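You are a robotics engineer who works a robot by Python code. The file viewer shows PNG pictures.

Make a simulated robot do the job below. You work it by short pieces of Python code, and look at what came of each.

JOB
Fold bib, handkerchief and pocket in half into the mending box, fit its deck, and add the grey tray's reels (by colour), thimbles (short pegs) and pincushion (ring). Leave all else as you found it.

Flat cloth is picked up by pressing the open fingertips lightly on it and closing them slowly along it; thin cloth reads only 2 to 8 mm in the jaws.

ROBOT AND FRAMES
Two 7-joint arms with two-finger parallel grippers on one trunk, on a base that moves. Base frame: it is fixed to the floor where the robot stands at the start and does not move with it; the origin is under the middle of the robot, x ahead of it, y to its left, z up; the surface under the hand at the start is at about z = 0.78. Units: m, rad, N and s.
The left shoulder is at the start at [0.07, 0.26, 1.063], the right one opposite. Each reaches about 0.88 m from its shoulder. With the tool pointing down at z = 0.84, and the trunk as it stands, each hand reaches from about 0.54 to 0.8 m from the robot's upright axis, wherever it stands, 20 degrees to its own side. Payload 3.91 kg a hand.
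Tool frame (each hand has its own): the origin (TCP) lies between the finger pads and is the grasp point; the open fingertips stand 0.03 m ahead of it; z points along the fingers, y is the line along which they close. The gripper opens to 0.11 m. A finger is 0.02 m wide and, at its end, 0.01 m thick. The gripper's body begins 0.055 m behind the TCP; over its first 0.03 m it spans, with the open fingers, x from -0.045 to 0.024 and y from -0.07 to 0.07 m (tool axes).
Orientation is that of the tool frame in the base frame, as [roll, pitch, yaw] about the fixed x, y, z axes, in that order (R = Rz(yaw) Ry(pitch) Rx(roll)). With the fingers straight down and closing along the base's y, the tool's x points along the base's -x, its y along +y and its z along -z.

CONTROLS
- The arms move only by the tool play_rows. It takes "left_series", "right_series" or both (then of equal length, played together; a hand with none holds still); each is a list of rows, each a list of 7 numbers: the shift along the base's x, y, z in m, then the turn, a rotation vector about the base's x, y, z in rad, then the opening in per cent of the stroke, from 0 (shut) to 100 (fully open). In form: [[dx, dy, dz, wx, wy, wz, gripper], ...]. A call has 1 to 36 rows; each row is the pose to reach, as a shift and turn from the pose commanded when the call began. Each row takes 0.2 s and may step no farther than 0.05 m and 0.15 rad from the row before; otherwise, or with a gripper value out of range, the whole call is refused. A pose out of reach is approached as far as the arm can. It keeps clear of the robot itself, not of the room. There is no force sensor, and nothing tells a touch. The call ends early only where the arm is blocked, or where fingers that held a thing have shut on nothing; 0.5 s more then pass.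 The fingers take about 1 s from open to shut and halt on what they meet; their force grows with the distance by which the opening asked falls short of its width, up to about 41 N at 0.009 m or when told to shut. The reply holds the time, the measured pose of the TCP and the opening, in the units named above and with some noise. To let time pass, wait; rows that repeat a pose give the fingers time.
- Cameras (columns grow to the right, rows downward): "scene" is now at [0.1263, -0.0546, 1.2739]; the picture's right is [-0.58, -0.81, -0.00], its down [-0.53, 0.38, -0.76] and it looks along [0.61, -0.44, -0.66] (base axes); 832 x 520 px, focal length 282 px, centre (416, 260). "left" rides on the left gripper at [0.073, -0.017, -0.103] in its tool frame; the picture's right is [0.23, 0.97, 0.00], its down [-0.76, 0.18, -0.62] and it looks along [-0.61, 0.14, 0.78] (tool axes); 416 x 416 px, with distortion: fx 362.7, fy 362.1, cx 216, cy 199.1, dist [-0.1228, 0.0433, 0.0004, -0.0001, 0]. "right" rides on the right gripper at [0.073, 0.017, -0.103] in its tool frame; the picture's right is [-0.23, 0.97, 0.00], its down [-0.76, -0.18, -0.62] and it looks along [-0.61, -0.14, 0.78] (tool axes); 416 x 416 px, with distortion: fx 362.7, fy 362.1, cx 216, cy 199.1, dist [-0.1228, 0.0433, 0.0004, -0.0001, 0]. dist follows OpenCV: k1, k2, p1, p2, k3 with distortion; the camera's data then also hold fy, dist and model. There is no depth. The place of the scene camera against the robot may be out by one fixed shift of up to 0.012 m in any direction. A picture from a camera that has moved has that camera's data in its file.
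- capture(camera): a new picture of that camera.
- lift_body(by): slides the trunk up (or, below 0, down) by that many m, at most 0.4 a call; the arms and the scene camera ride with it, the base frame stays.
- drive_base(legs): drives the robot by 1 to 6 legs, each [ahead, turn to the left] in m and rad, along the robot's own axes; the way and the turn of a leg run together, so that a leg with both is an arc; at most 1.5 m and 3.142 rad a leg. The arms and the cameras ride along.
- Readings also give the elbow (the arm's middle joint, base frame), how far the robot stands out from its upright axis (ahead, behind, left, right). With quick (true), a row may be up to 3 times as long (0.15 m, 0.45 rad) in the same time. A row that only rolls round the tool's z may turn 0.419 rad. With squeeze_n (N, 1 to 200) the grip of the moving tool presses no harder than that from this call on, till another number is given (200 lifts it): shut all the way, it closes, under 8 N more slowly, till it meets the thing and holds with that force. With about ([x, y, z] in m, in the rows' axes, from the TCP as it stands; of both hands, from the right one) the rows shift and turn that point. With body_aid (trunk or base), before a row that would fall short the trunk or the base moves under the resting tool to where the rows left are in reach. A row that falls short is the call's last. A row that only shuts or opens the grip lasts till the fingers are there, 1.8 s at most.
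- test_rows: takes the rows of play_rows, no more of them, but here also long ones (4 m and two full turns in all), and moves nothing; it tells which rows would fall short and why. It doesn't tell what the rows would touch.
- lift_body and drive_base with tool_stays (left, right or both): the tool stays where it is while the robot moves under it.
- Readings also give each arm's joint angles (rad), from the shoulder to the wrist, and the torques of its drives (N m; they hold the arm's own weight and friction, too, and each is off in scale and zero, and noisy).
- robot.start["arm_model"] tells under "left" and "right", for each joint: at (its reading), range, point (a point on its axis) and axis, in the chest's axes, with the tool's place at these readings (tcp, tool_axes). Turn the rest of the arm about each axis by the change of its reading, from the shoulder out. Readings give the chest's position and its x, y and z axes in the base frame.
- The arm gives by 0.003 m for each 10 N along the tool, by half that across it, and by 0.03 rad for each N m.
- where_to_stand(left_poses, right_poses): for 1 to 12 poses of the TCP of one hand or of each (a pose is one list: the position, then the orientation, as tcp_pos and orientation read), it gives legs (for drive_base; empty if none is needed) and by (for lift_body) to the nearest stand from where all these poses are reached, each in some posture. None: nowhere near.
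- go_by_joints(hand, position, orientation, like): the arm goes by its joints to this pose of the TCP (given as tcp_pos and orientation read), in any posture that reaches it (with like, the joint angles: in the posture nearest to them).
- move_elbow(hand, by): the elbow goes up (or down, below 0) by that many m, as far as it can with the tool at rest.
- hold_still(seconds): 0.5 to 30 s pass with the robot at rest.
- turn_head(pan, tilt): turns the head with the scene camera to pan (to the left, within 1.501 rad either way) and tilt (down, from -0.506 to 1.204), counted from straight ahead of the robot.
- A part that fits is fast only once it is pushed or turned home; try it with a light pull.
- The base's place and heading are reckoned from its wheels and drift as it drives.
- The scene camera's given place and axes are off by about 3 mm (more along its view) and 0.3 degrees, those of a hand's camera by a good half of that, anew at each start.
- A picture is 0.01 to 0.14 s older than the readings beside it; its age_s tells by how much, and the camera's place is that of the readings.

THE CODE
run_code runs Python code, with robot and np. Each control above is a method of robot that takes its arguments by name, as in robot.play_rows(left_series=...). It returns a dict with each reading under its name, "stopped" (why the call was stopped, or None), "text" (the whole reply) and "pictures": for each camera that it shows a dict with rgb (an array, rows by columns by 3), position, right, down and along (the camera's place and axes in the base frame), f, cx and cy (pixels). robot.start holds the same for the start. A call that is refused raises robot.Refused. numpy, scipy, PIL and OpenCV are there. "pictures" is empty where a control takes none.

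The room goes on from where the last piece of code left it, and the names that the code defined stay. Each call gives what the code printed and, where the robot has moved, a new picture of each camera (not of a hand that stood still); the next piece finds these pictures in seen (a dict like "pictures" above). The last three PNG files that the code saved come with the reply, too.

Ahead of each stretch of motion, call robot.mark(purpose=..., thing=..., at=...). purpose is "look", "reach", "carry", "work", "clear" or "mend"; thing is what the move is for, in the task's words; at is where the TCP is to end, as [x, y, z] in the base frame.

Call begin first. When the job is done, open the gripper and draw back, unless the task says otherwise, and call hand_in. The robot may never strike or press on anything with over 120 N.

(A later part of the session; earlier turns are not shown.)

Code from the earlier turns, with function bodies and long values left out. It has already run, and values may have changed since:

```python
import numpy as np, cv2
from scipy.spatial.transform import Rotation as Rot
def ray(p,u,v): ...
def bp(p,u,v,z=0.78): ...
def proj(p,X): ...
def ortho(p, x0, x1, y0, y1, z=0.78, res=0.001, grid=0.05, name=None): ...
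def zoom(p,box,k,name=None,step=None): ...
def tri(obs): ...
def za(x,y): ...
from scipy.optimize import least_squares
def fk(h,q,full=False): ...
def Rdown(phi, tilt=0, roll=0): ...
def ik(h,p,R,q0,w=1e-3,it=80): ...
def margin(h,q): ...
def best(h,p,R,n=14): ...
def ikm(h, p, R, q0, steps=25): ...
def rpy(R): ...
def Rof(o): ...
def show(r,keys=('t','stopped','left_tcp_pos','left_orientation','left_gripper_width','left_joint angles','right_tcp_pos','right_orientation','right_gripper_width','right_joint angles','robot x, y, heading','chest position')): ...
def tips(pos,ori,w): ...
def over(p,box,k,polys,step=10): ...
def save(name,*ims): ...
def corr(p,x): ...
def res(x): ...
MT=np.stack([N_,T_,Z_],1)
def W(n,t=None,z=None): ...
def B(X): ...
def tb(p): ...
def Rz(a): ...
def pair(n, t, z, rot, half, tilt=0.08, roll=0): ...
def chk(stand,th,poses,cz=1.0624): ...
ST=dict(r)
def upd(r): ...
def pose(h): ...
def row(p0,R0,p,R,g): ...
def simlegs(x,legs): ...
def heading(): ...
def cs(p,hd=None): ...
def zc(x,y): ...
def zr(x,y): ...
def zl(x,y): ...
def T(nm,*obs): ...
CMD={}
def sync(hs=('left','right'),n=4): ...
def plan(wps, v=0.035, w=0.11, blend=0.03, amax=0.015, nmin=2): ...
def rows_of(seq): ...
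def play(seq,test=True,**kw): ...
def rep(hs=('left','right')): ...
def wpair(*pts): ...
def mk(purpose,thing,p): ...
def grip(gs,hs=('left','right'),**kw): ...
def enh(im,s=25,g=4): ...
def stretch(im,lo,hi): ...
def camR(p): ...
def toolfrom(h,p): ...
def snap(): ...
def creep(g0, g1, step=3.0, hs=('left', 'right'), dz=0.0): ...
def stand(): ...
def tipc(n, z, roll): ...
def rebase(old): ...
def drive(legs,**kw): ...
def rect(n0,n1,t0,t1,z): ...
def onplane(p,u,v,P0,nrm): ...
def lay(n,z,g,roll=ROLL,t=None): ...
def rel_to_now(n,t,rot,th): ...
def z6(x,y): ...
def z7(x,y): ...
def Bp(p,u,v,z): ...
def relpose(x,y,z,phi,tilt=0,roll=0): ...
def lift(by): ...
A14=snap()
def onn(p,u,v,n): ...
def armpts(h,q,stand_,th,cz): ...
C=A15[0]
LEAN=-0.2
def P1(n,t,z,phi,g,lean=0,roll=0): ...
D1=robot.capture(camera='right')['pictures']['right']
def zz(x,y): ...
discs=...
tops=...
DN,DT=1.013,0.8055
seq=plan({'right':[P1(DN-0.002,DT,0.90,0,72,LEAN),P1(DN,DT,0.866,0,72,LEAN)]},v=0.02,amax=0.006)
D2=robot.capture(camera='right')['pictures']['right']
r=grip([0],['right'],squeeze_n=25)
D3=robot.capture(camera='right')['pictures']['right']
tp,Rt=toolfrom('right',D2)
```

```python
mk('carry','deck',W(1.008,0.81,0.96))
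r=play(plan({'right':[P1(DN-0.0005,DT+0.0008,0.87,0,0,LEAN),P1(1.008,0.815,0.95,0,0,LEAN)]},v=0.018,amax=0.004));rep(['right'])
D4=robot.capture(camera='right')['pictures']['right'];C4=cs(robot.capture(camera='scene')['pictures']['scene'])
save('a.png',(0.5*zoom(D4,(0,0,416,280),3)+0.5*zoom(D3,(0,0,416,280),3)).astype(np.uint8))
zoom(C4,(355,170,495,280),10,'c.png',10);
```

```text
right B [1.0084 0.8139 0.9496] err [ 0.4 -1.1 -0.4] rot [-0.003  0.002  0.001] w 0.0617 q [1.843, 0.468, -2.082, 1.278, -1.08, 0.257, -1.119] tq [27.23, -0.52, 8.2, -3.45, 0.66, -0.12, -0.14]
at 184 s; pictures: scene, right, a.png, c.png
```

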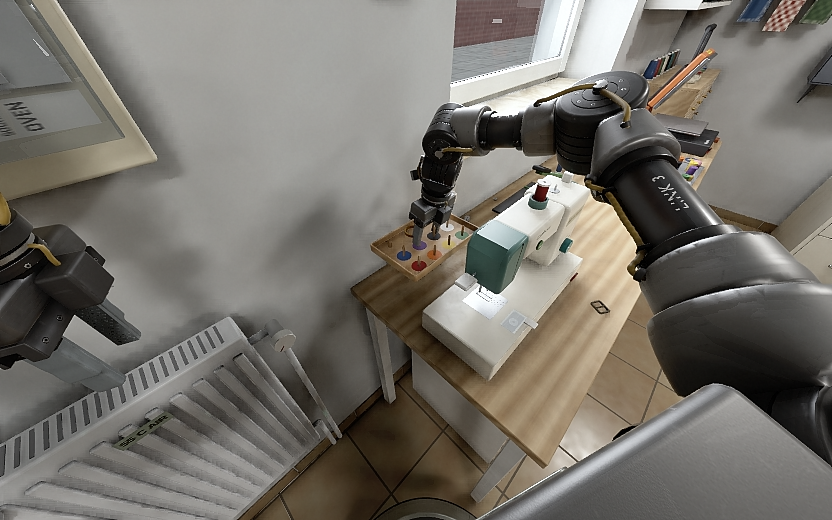

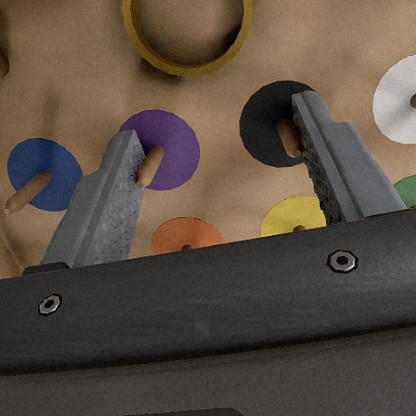

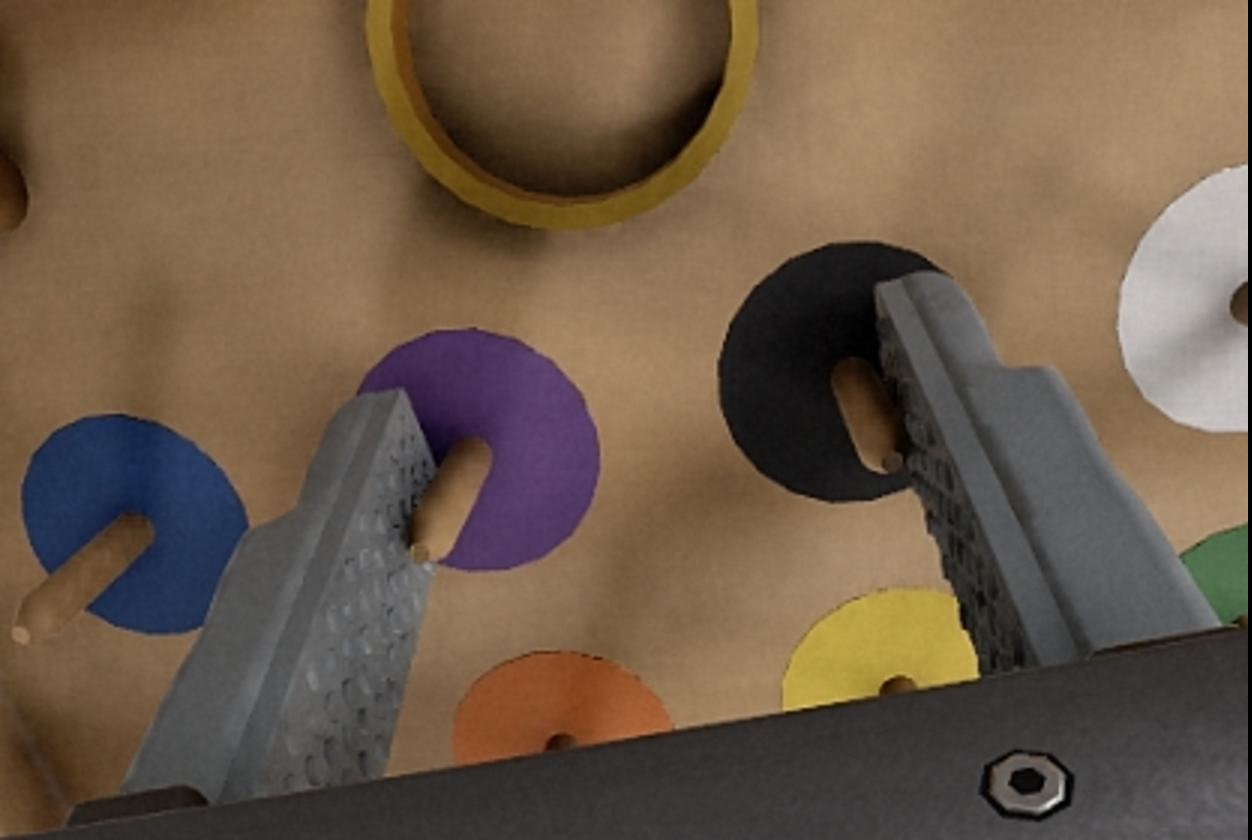

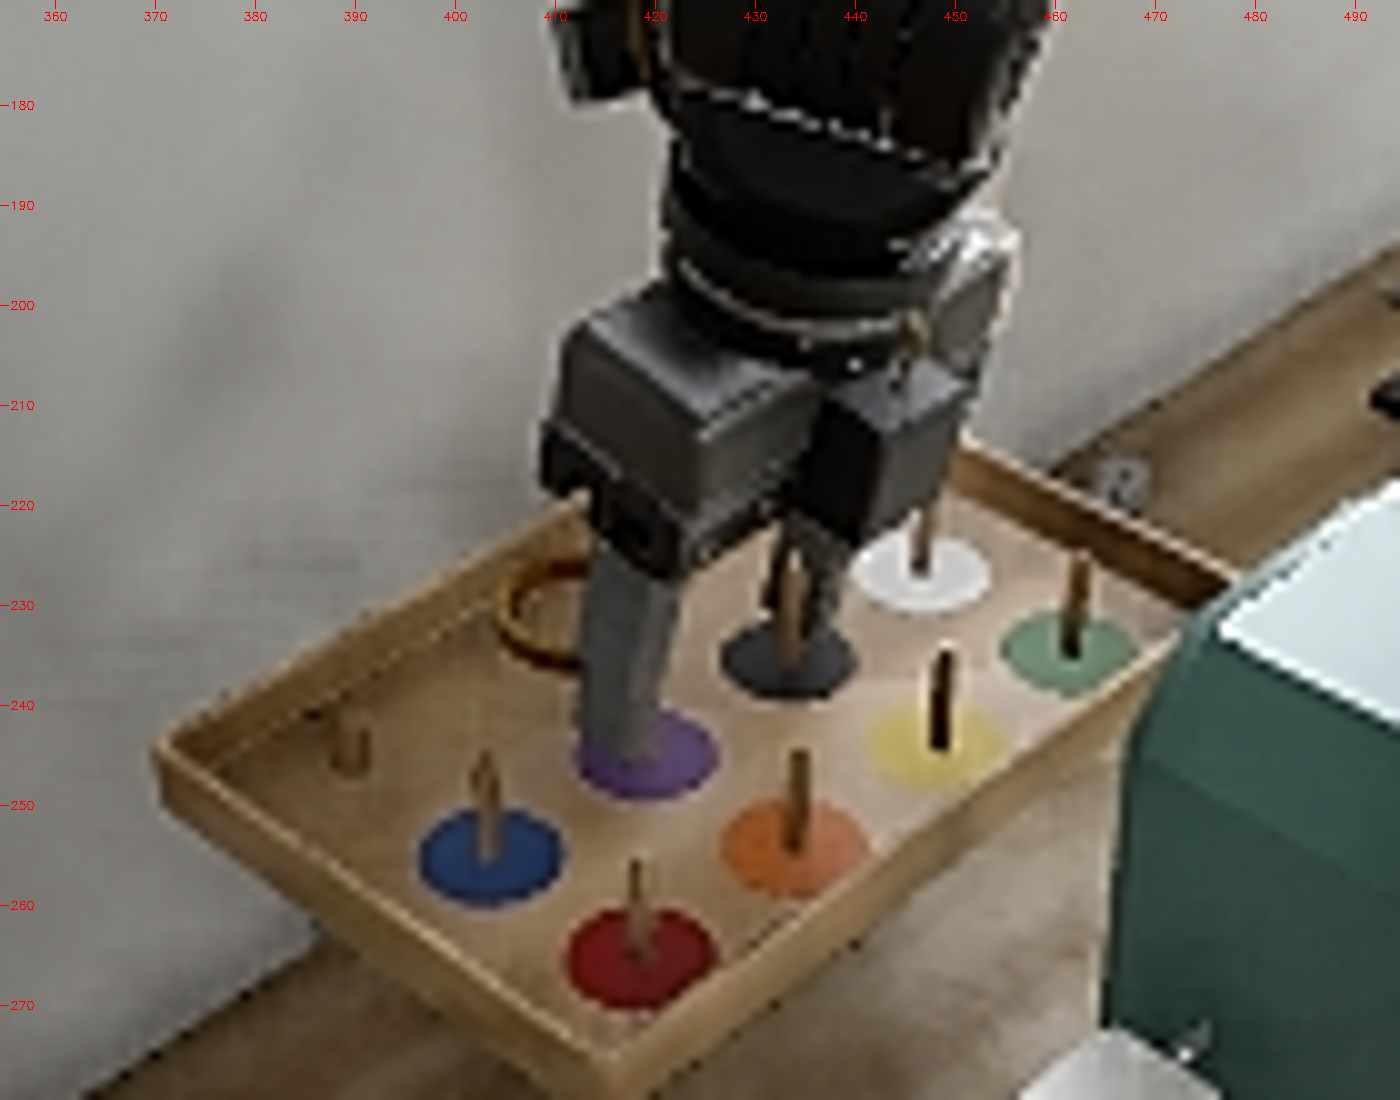

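```python
mk('carry','deck',W(0.858,1.017,1.15))
r=play(plan({'right':[P1(1.003,0.86,1.05,0,0,LEAN),P1(0.97,0.97,1.13,-0.1,0,LEAN),P1(0.858,1.017,1.15,-0.4,0,LEAN)]},v=0.025,amax=0.005));rep(['right'])
tray=[(0.59,-0.318),(0.645,-0.365),(0.58,-0.49),(0.585,-0.61),(0.64,-0.575)]
deck=[(0.776,-0.186),(0.776,-0.356),(0.883,-0.186),(0.883,-0.356)]
q0=np.array([2.0,0.3,-2.2,1.7,-0.9,0.3,-0.2])
for st,th,cz in(((0.25,-0.1),0,1.1825),((0.25,-0.1),-0.25,1.1825),((0.23,-0.05),-0.3,1.1825),((0.25,-0.05),-0.2,1.1825),((0.25,-0.1),-0.2,1.12),((0.24,0.0),-0.3,1.1825)):
    o=[]
    for pts,zs in((tray,(0.83,0.95)),(deck,(0.9,0.97))):
        for n,t in pts:
            m=[]
            for z in zs:
                q,e=ikm('right',Rz(-th)@np.array([n-st[0],t-st[1],z-cz]),Rz(-th)@Rdown(0),q0,8);m.append(margin('right',q) if e<1e-3 else -10*e)
            o.append(round(float(min(m)),2))
    print(st,th,cz,o)
```

```text
right B [0.8583 1.0162 1.1496] err [ 0.3 -0.8 -0.4] rot [ 0.001 -0.004 -0.   ] w 0.0617 q [2.4, 0.401, -1.868, 2.108, -1.236, 0.471, 0.133] tq [18.35, -0.62, 7.1, -4.77, -0.22, -0.36, -0.04]
(0.25, -0.1) 0 1.1825 [-0.12, 0.16, -0.02, -0.12, 0.14, 0.4, 0.33, 0.32, 0.31]
(0.25, -0.1) -0.25 1.1825 [0.21, 0.41, 0.24, 0.26, 0.31, 0.2, 0.38, -0.26, 0.21]
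(0.23, -0.05) -0.3 1.1825 [0.33, 0.38, 0.32, 0.23, 0.29, 0.2, 0.36, -0.34, -0.17]
(0.25, -0.05) -0.2 1.1825 [0.15, 0.36, 0.26, 0.18, 0.25, 0.37, 0.35, 0.09, 0.23]
(0.25, -0.1) -0.2 1.12 [0.16, 0.35, 0.19, 0.14, 0.23, 0.26, 0.36, -0.09, 0.19]
(0.24, 0.0) -0.3 1.1825 [0.3, 0.37, 0.29, 0.24, 0.25, 0.32, 0.35, -0.12, -0.14]
at 188 s; pictures: scene, right
```

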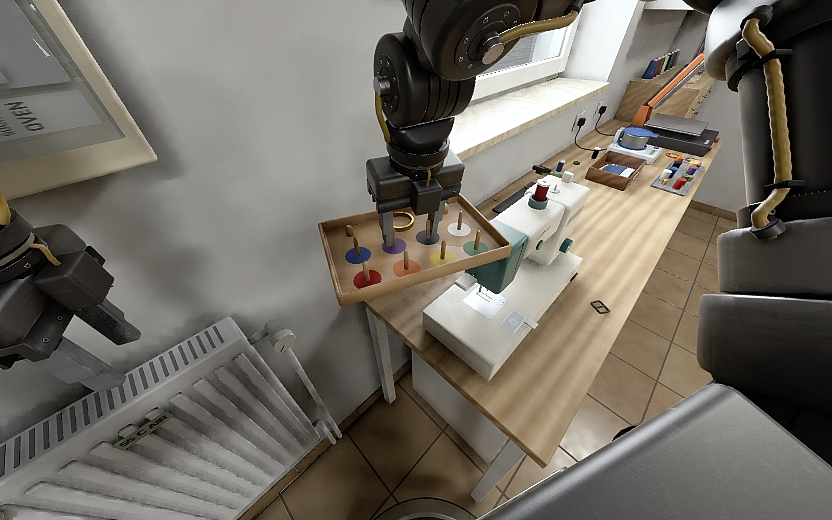

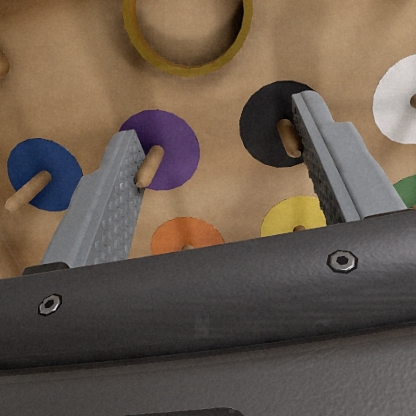

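```python
mk('carry','deck',W(0.825,-0.271,0.95))
r=upd(robot.turn_head(pan=0.45,tilt=0.8))
x0=[*stand()[0],stand()[1]]
legs=[[-0.36,-0.3],[0,-0.98],[1.33,0.11]]
print(simlegs(x0,legs))
r=drive(legs);rep(['right'])
A16=snap()
ortho(tb(A16[0]),0.3,1.15,-0.8,0.5,z=0.78,res=0.001,name='a.png');
```

```text
[ 0.12464104  0.18987742 -1.57054777]
stand [0.1047 0.1807] -1.583
right B [-0.0509 -0.2671  1.1502] err [-0.3 -0.4  0.1] rot [ 0.001 -0.     0.001] w 0.0617 q [2.4, 0.4, -1.868, 2.103, -1.237, 0.476, 0.126] tq [17.97, 0.1, 6.94, -4.48, -0.15, -0.36, -0.04]
at 201 s; pictures: scene, right, left, a.png
```

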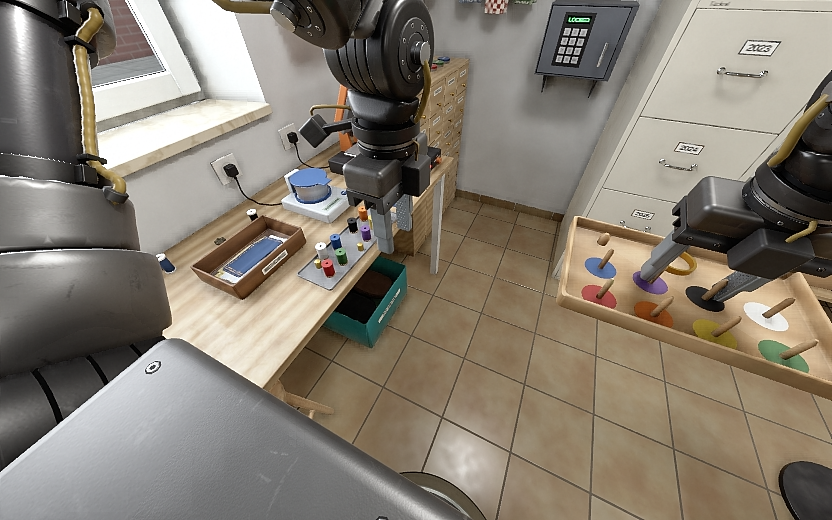

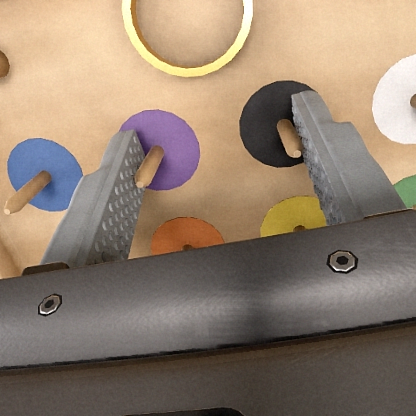

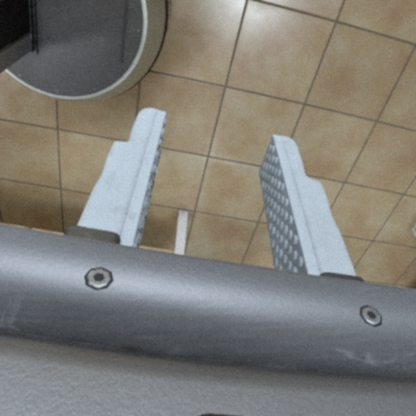

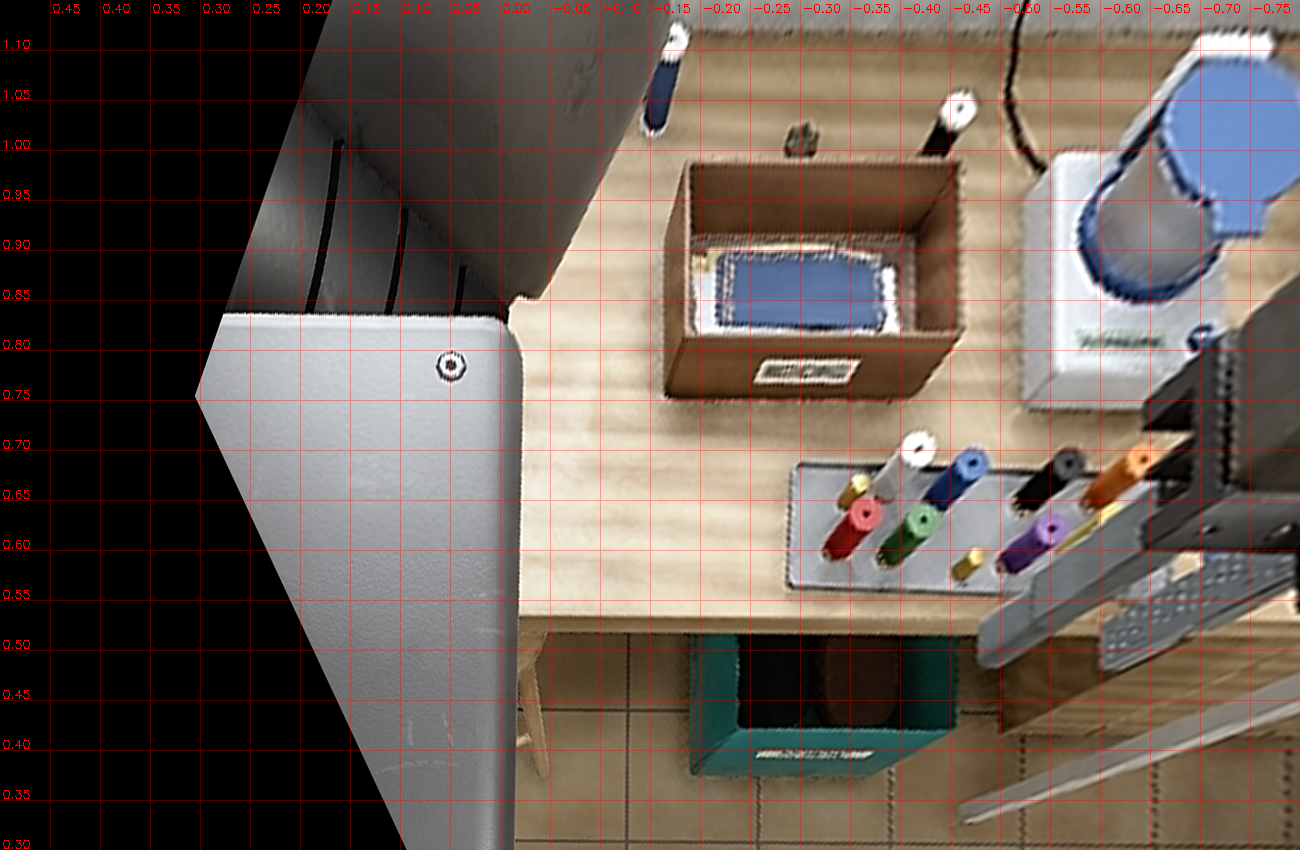

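```python
x0=[*stand()[0],stand()[1]]
f=least_squares(lambda v:100*(simlegs(x0,[[v[0],0],[v[1],v[2]]])-[0.258,-0.085,-0.18]),[0.1,0.25,1.4]);v=f.x;print(v)
r=upd(robot.turn_head(pan=-0.25,tilt=0.85))
r=drive([[v[0],0],[v[1],v[2]]]);rep()
A17=snap()
ortho(tb(A17[0]),0.5,1.05,-0.75,0.0,z=0.78,res=0.0005,name='a.png');
```

```text
[0.07857631 0.26358845 1.40304829]
stand [ 0.2575 -0.083 ] -0.1673
left B [0.665  0.0502 1.1501] err [ 0.6 -0.3  0.1] rot [-0.    -0.    -0.001] w 0.0426 q [2.452, 0.557, -1.848, 2.264, -1.234, 0.696, 1.721] tq [13.15, -3.21, 5.44, -4.18, -0.12, -0.19, -0.12]
right B [ 0.676  -0.3065  1.1504] err [ 0.8 -0.6  0.1] rot [0.001 0.    0.   ] w 0.0617 q [2.4, 0.401, -1.866, 2.103, -1.239, 0.478, 0.124] tq [18.08, 0.06, 7.17, -4.77, -0.08, -0.35, -0.05]
at 207 s; pictures: scene, right, left, a.png
```

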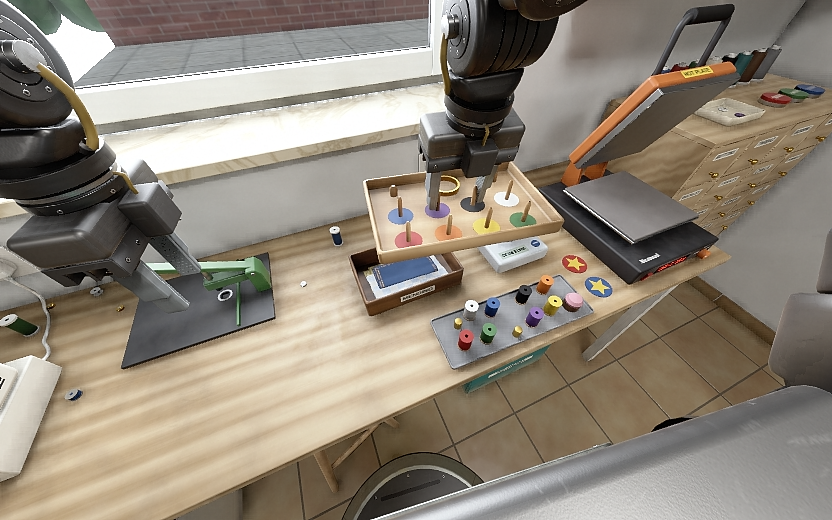

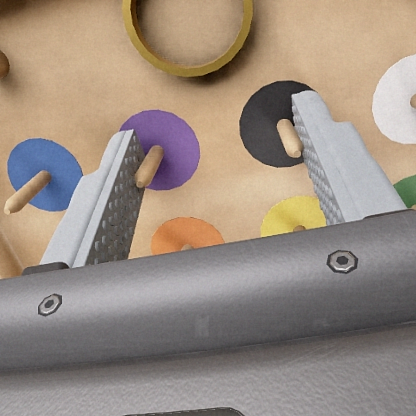

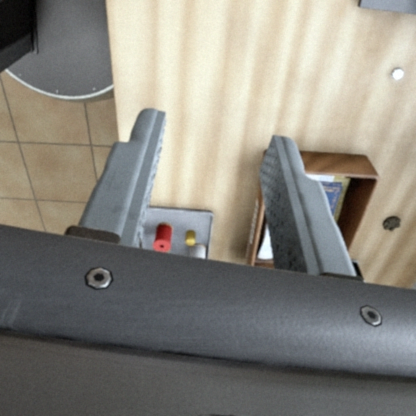

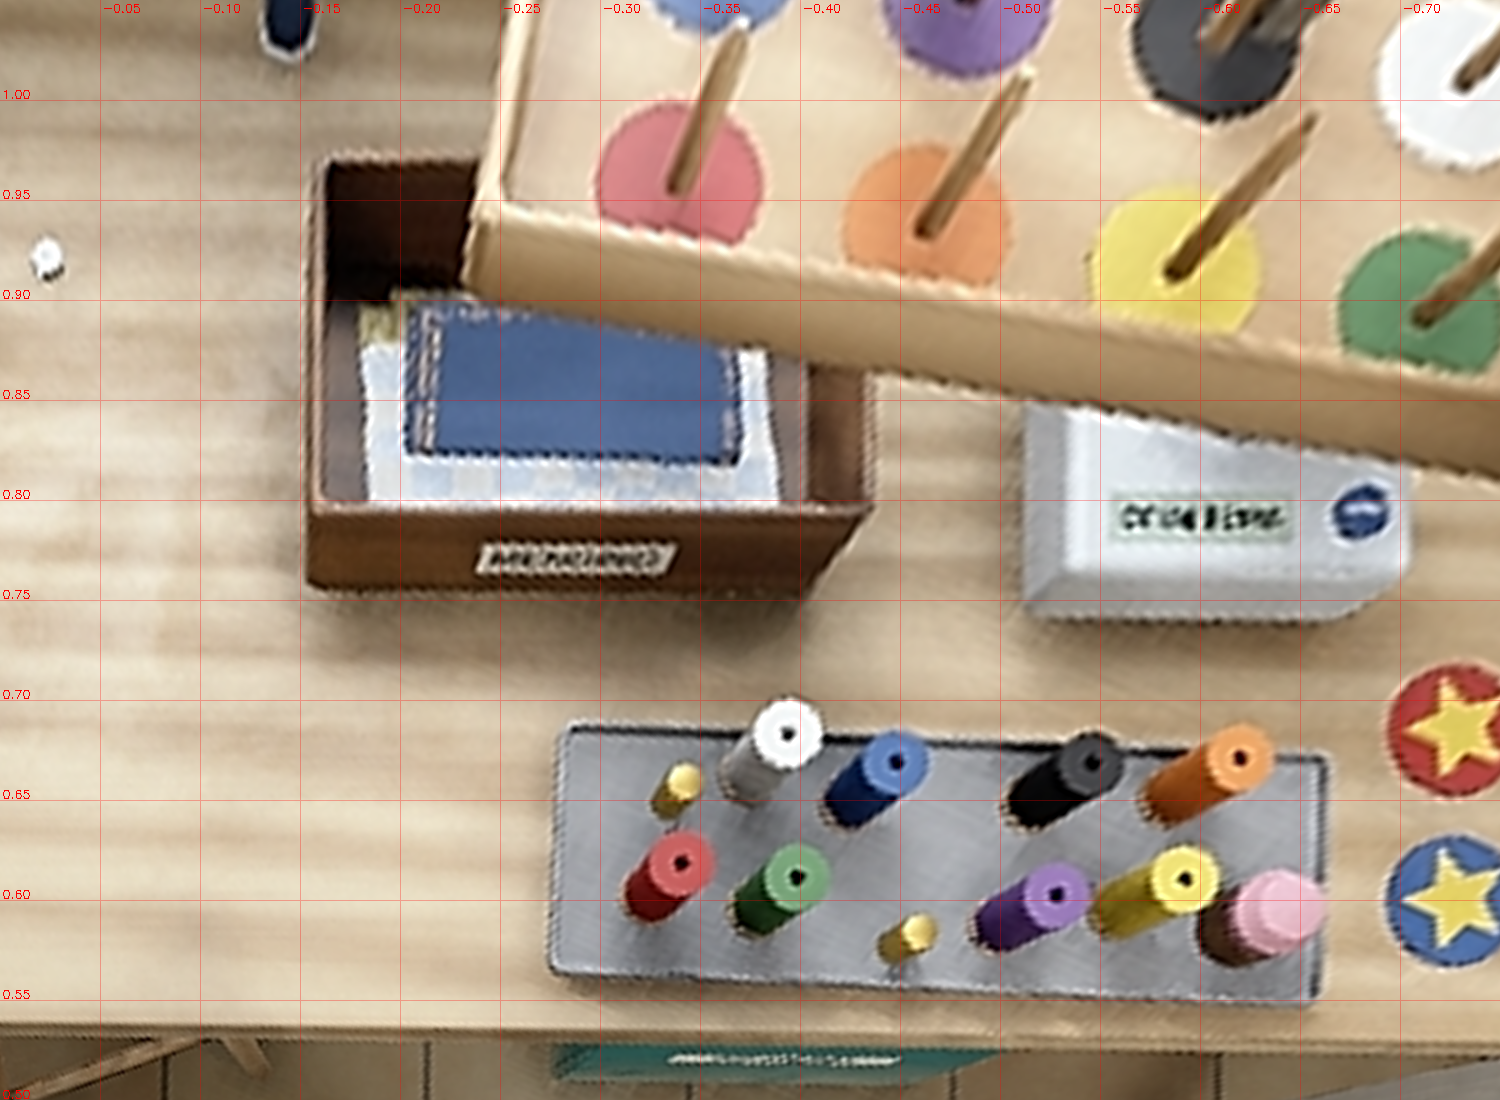

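```python
def cap(cam,n=4):
    ps=[robot.capture(camera=cam)['pictures'][cam] for _ in range(n)]
    p=dict(ps[-1]);p['rgb']=np.round(np.mean([q['rgb'] for q in ps],0)).astype(np.uint8)
    return cs(p) if cam=='scene' else p
C=cap('scene');CL_=cap('left');D5=cap('right')
zoom(C,(340,235,475,325),11,'a.png',10)
zoom(C,(350,150,580,275),7,'b.png',10)
zoom(CL_,(230,130,410,290),7,'c.png',10);
```

```text
at 207 s; pictures: a.png, b.png, c.png
```

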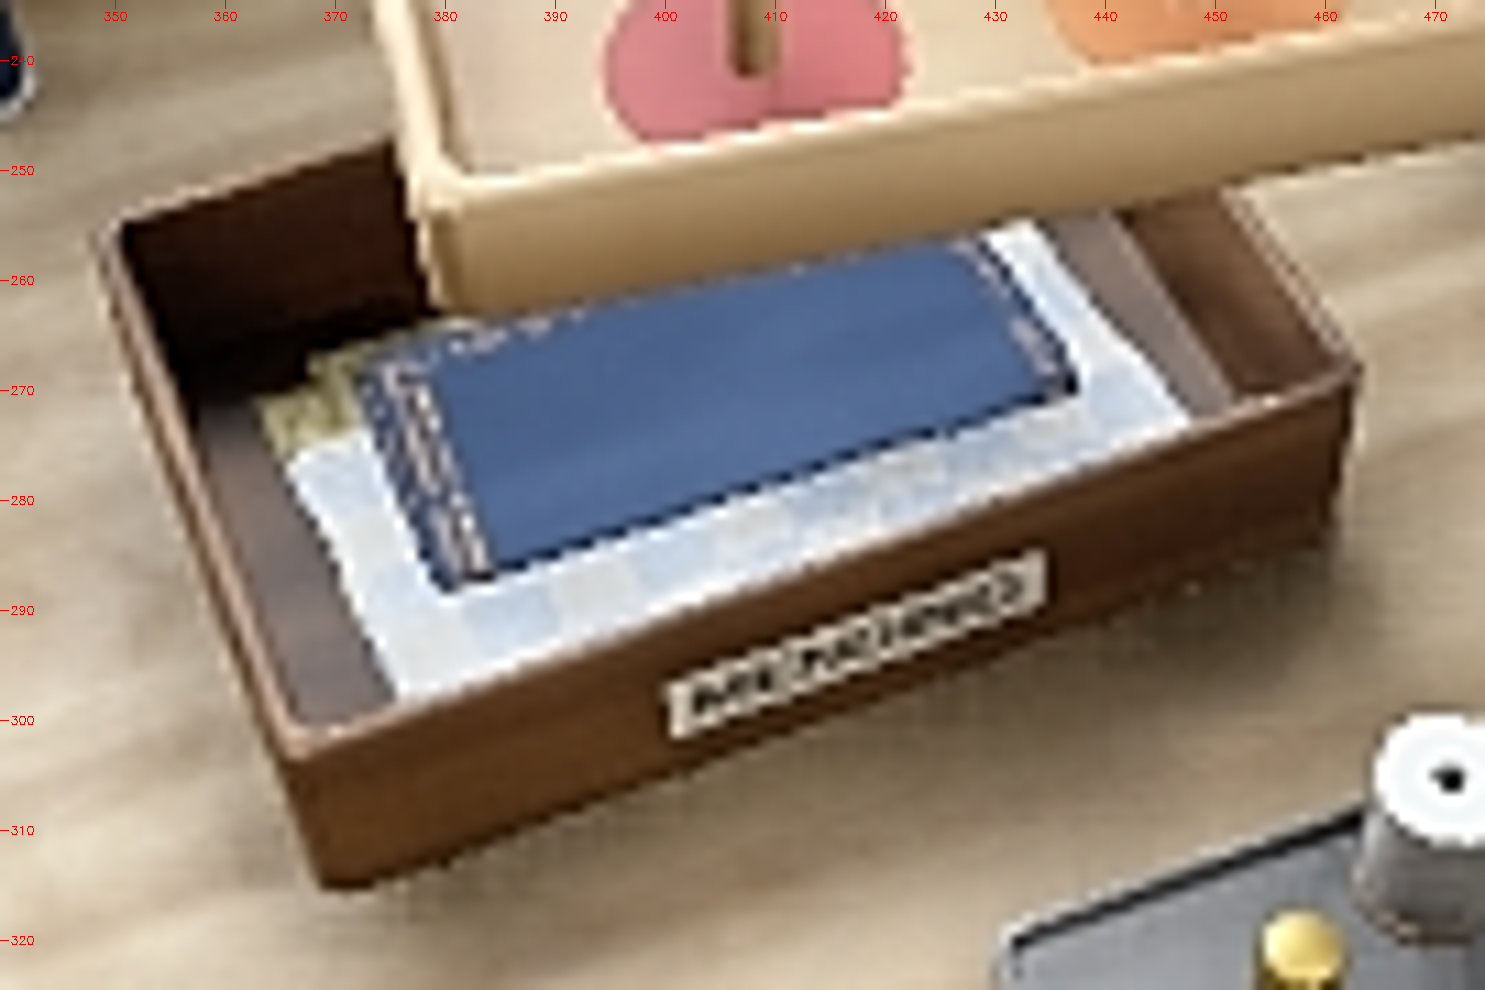

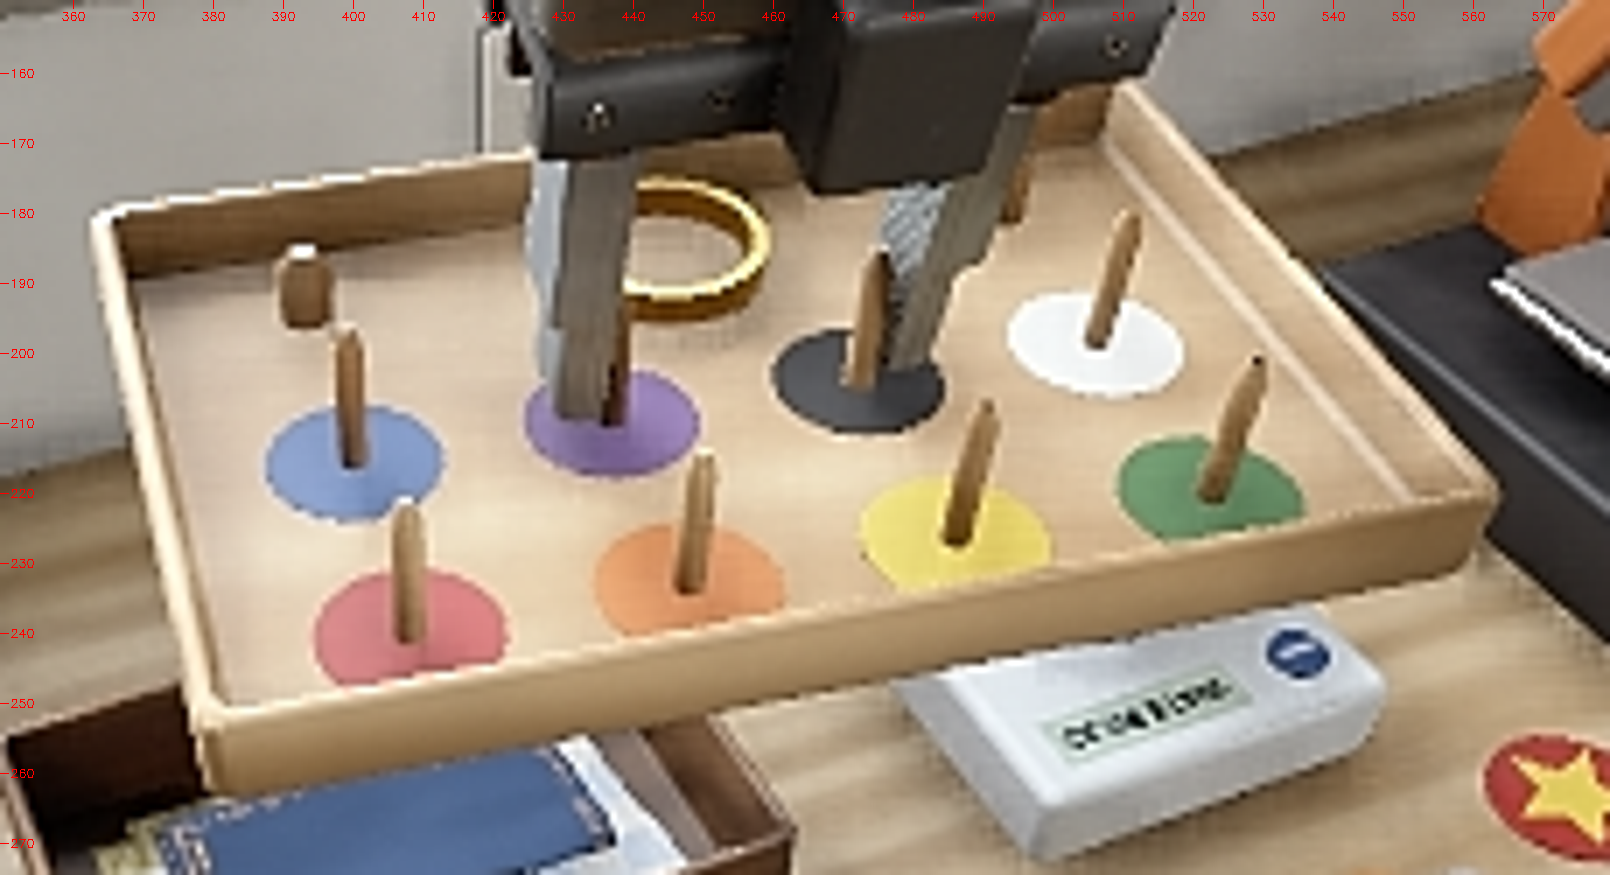

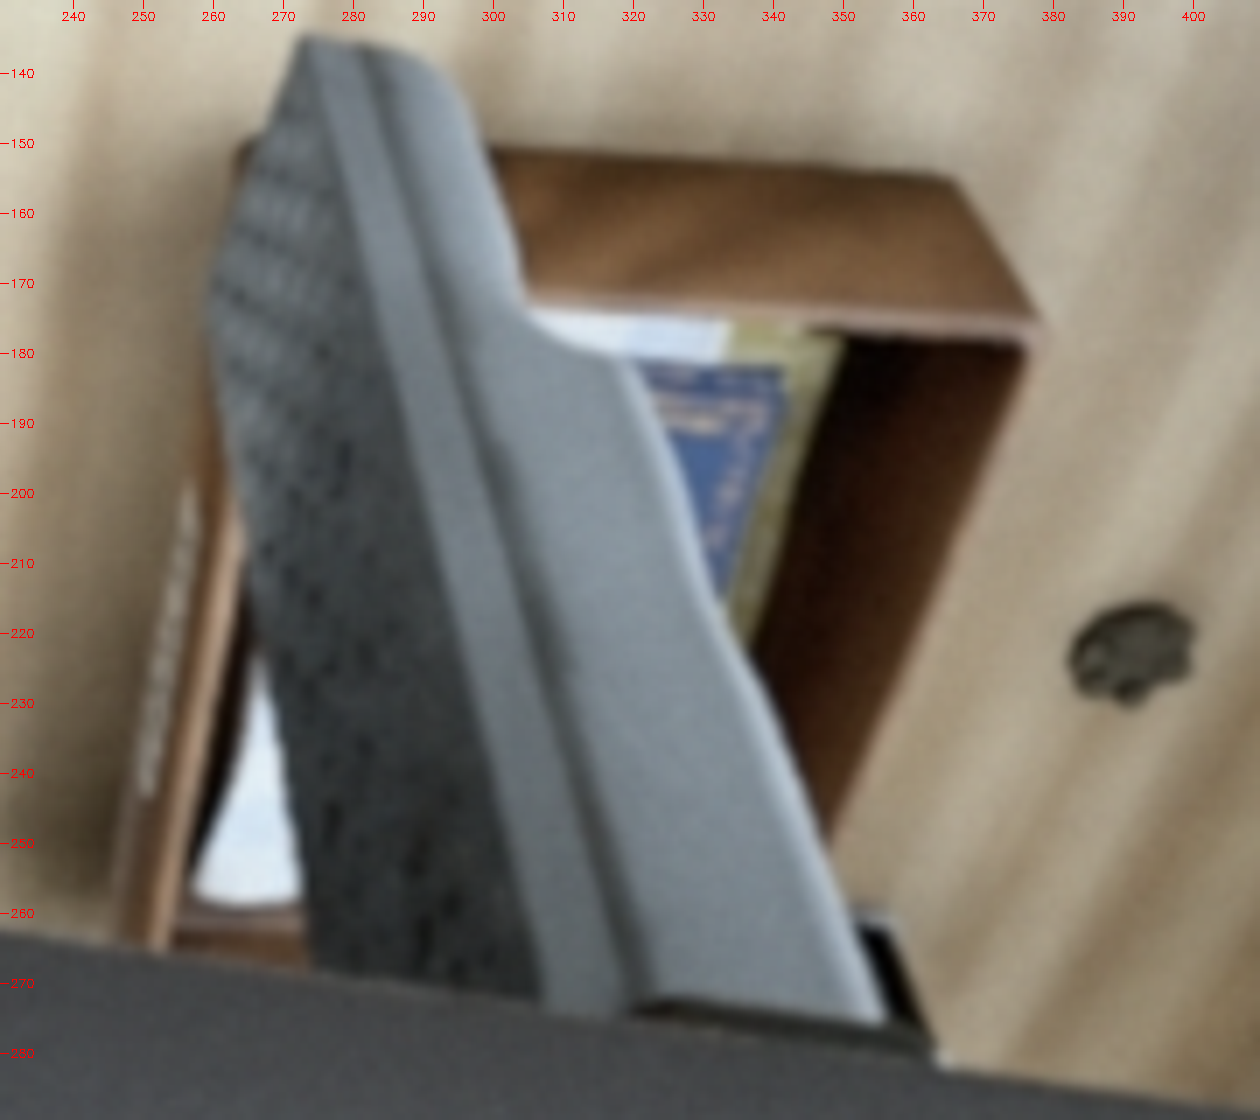

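```python
PT,PN=0.0567,0.0533
PEG={'blue':(0,1.5*PT),'purple':(0,.5*PT),'black':(0,-.5*PT),'white':(0,-1.5*PT),'red':(-PN,1.5*PT),'orange':(-PN,.5*PT),'yellow':(-PN,-.5*PT),'green':(-PN,-1.5*PT)}
# deck frame in the tool frame, from the grasp
tp,Rt=toolfrom('right',D3)
ortho(tb(D3),0.96,1.07,0.73,0.90,z=0.795,res=0.0002,grid=0.01,name='c.png')
dk_p=Rt.T@(W(1.0170,0.8062,0.795)-tp);dk_R=Rt.T@MT
print('deck in tool',np.round(dk_p,4))
def deckpose(D):
    tp,Rt=toolfrom('right',D);return tp+Rt@dk_p,Rt@dk_R
dp,dR=deckpose(D5);print(np.round(B(dp),4),Rot.from_matrix(MT.T@dR).as_euler('xyz'))
def zb(x,y): return (350+x/7-0.5,150+y/7-0.5)
ob={'blue':(354,461),'purple':(612,422),'black':(858,380),'white':(1095,342),'red':(411,632),'orange':(690,584),'yellow':(956,537),'green':(1211,492)}
for k in ob: print(k,np.round(np.array(zb(*ob[k]))-proj(C,dp+dR@np.array([*PEG[k],0])),1))
for z in(0.015,0.017):
  for nm,uv in dict(NL=(213,718),FL=(104,218),NR=(1487,492),FR=(1125,88)).items():
    print(z,nm,np.round(dR.T@(onplane(C,*zb(*uv),dp+dR@[0,0,z],dR[:,2])-dp),4))
def za11(x,y): return (340+x/11-0.5,235+y/11-0.5)
def zl7(x,y): return (230+x/7-0.5,130+y/7-0.5)
T('rim FL',(C,*za11(108,228)),(CL_,*zl7(1038,330)))
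for z in(0.838,0.84,0.842): print(z,[Bp(C,*za11(*a),z).tolist() for a in((296,750),(1352,368),(108,228))],Bp(CL_,*zl7(1038,330),z),Bp(CL_,*zl7(158,945),z),Bp(CL_,*zl7(235,520),z),Bp(CL_,*zl7(540,305),z))
```

```text
deck in tool [-0.0038  0.0011  0.0356]
[ 0.68   -0.307   1.1153] [ 4.21233838e-03 -8.10793597e-05 -1.67814987e-01]
blue [0.4 0.4]
purple [-0.3  0.8]
black [-1.   0.5]
white [-1.5  0.6]
red [ 0.2 -0.4]
orange [-0.6 -0.1]
yellow [-1.4 -0. ]
green [-1.9  0. ]
0.015 NL [-0.0798  0.1256  0.015 ]
0.015 FL [0.0763 0.1242 0.015 ]
0.015 NR [-0.0804 -0.1212  0.015 ]
0.015 FR [ 0.0726 -0.122   0.015 ]
0.017 NL [-0.0817  0.1257  0.017 ]
0.017 FL [0.0732 0.1244 0.017 ]
0.017 NR [-0.0823 -0.119   0.017 ]
0.017 FR [ 0.0695 -0.1199  0.017 ]
rim FL [ 0.915  -0.1564  0.8339] [[-0.1, 0.8], [1.0, 1.0]]
0.838 [[0.757, -0.154, 0.838], [0.758, -0.403, 0.838], [0.914, -0.157, 0.838]] [ 0.91  -0.152  0.838] [ 0.753 -0.348  0.838] [ 0.752 -0.212  0.838] [ 0.806 -0.153  0.838]
0.84 [[0.755, -0.154, 0.84], [0.756, -0.402, 0.84], [0.912, -0.157, 0.84]] [ 0.909 -0.151  0.84 ] [ 0.753 -0.346  0.84 ] [ 0.752 -0.21   0.84 ] [ 0.805 -0.152  0.84 ]
0.842 [[0.754, -0.154, 0.842], [0.755, -0.401, 0.842], [0.91, -0.157, 0.842]] [ 0.908 -0.149  0.842] [ 0.752 -0.344  0.842] [ 0.751 -0.209  0.842] [ 0.804 -0.15   0.842]
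at 207 s; pictures: c.png
```

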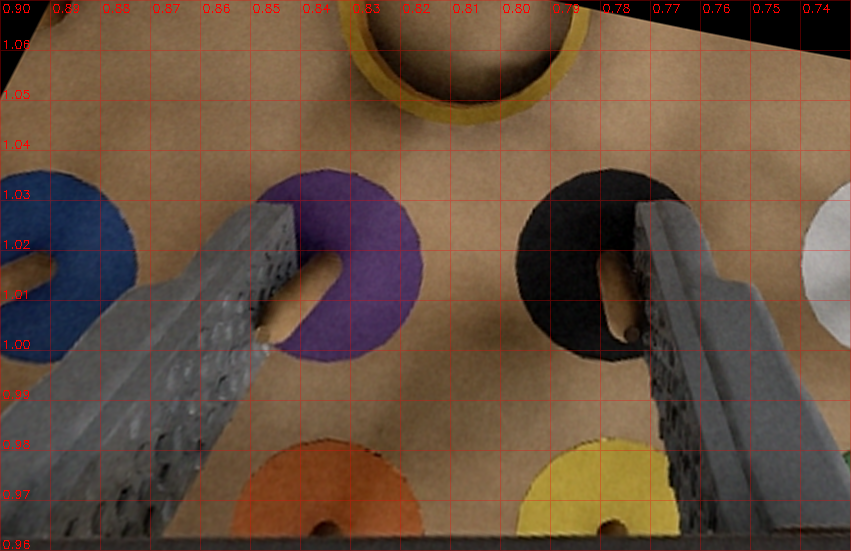

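```python
def deck_to(n,t,z,yaw=0.0,g=0):
    Rd=MT@Rz(yaw);Rt=Rd@dk_R.T;return (W(n,t,z)-Rt@dk_p,Rt,g)
# keep the commanded pose in step with the camera's noise-free pose
tp,Rt=toolfrom('right',D5);print(np.round(B(tp-CMD['right'][0]),4),Rot.from_matrix(Rt@CMD['right'][1].T).as_rotvec())
mk('carry','deck',deck_to(0.832,-0.277,0.845)[0])
r=play(plan({'right':[deck_to(0.81,-0.28,0.97),deck_to(0.832,-0.277,0.91),deck_to(0.832,-0.277,0.864)]},v=0.028,amax=0.004));rep(['right'])
C=cap('scene');CL_=cap('left');D6=cap('right')
dp,dR=deckpose(D6);print(np.round(B(dp),4),Rot.from_matrix(MT.T@dR).as_euler('xyz'))
zoom(C,(340,215,475,325),11,'a.png',10)
zoom(CL_,(230,130,410,290),7,'c.png',10);
```

```text
[0.0018 0.0005 0.0007] [ 1.27141093e-03  2.15847770e-03 -7.77731696e-05]
right B [ 0.8304 -0.2757  0.8997] err [1.6 0.1 0. ] rot [-0.001  0.    -0.003] w 0.0617 q [1.838, 0.136, -2.157, 1.529, -0.97, 0.098, -0.333] tq [26.27, 0.38, 7.78, -3.14, 0.26, -0.21, -0.13]
[ 0.8345 -0.2757  0.8646] [-0.00122943  0.00224031 -0.00356659]
at 211 s; pictures: scene, right, a.png, c.png
```

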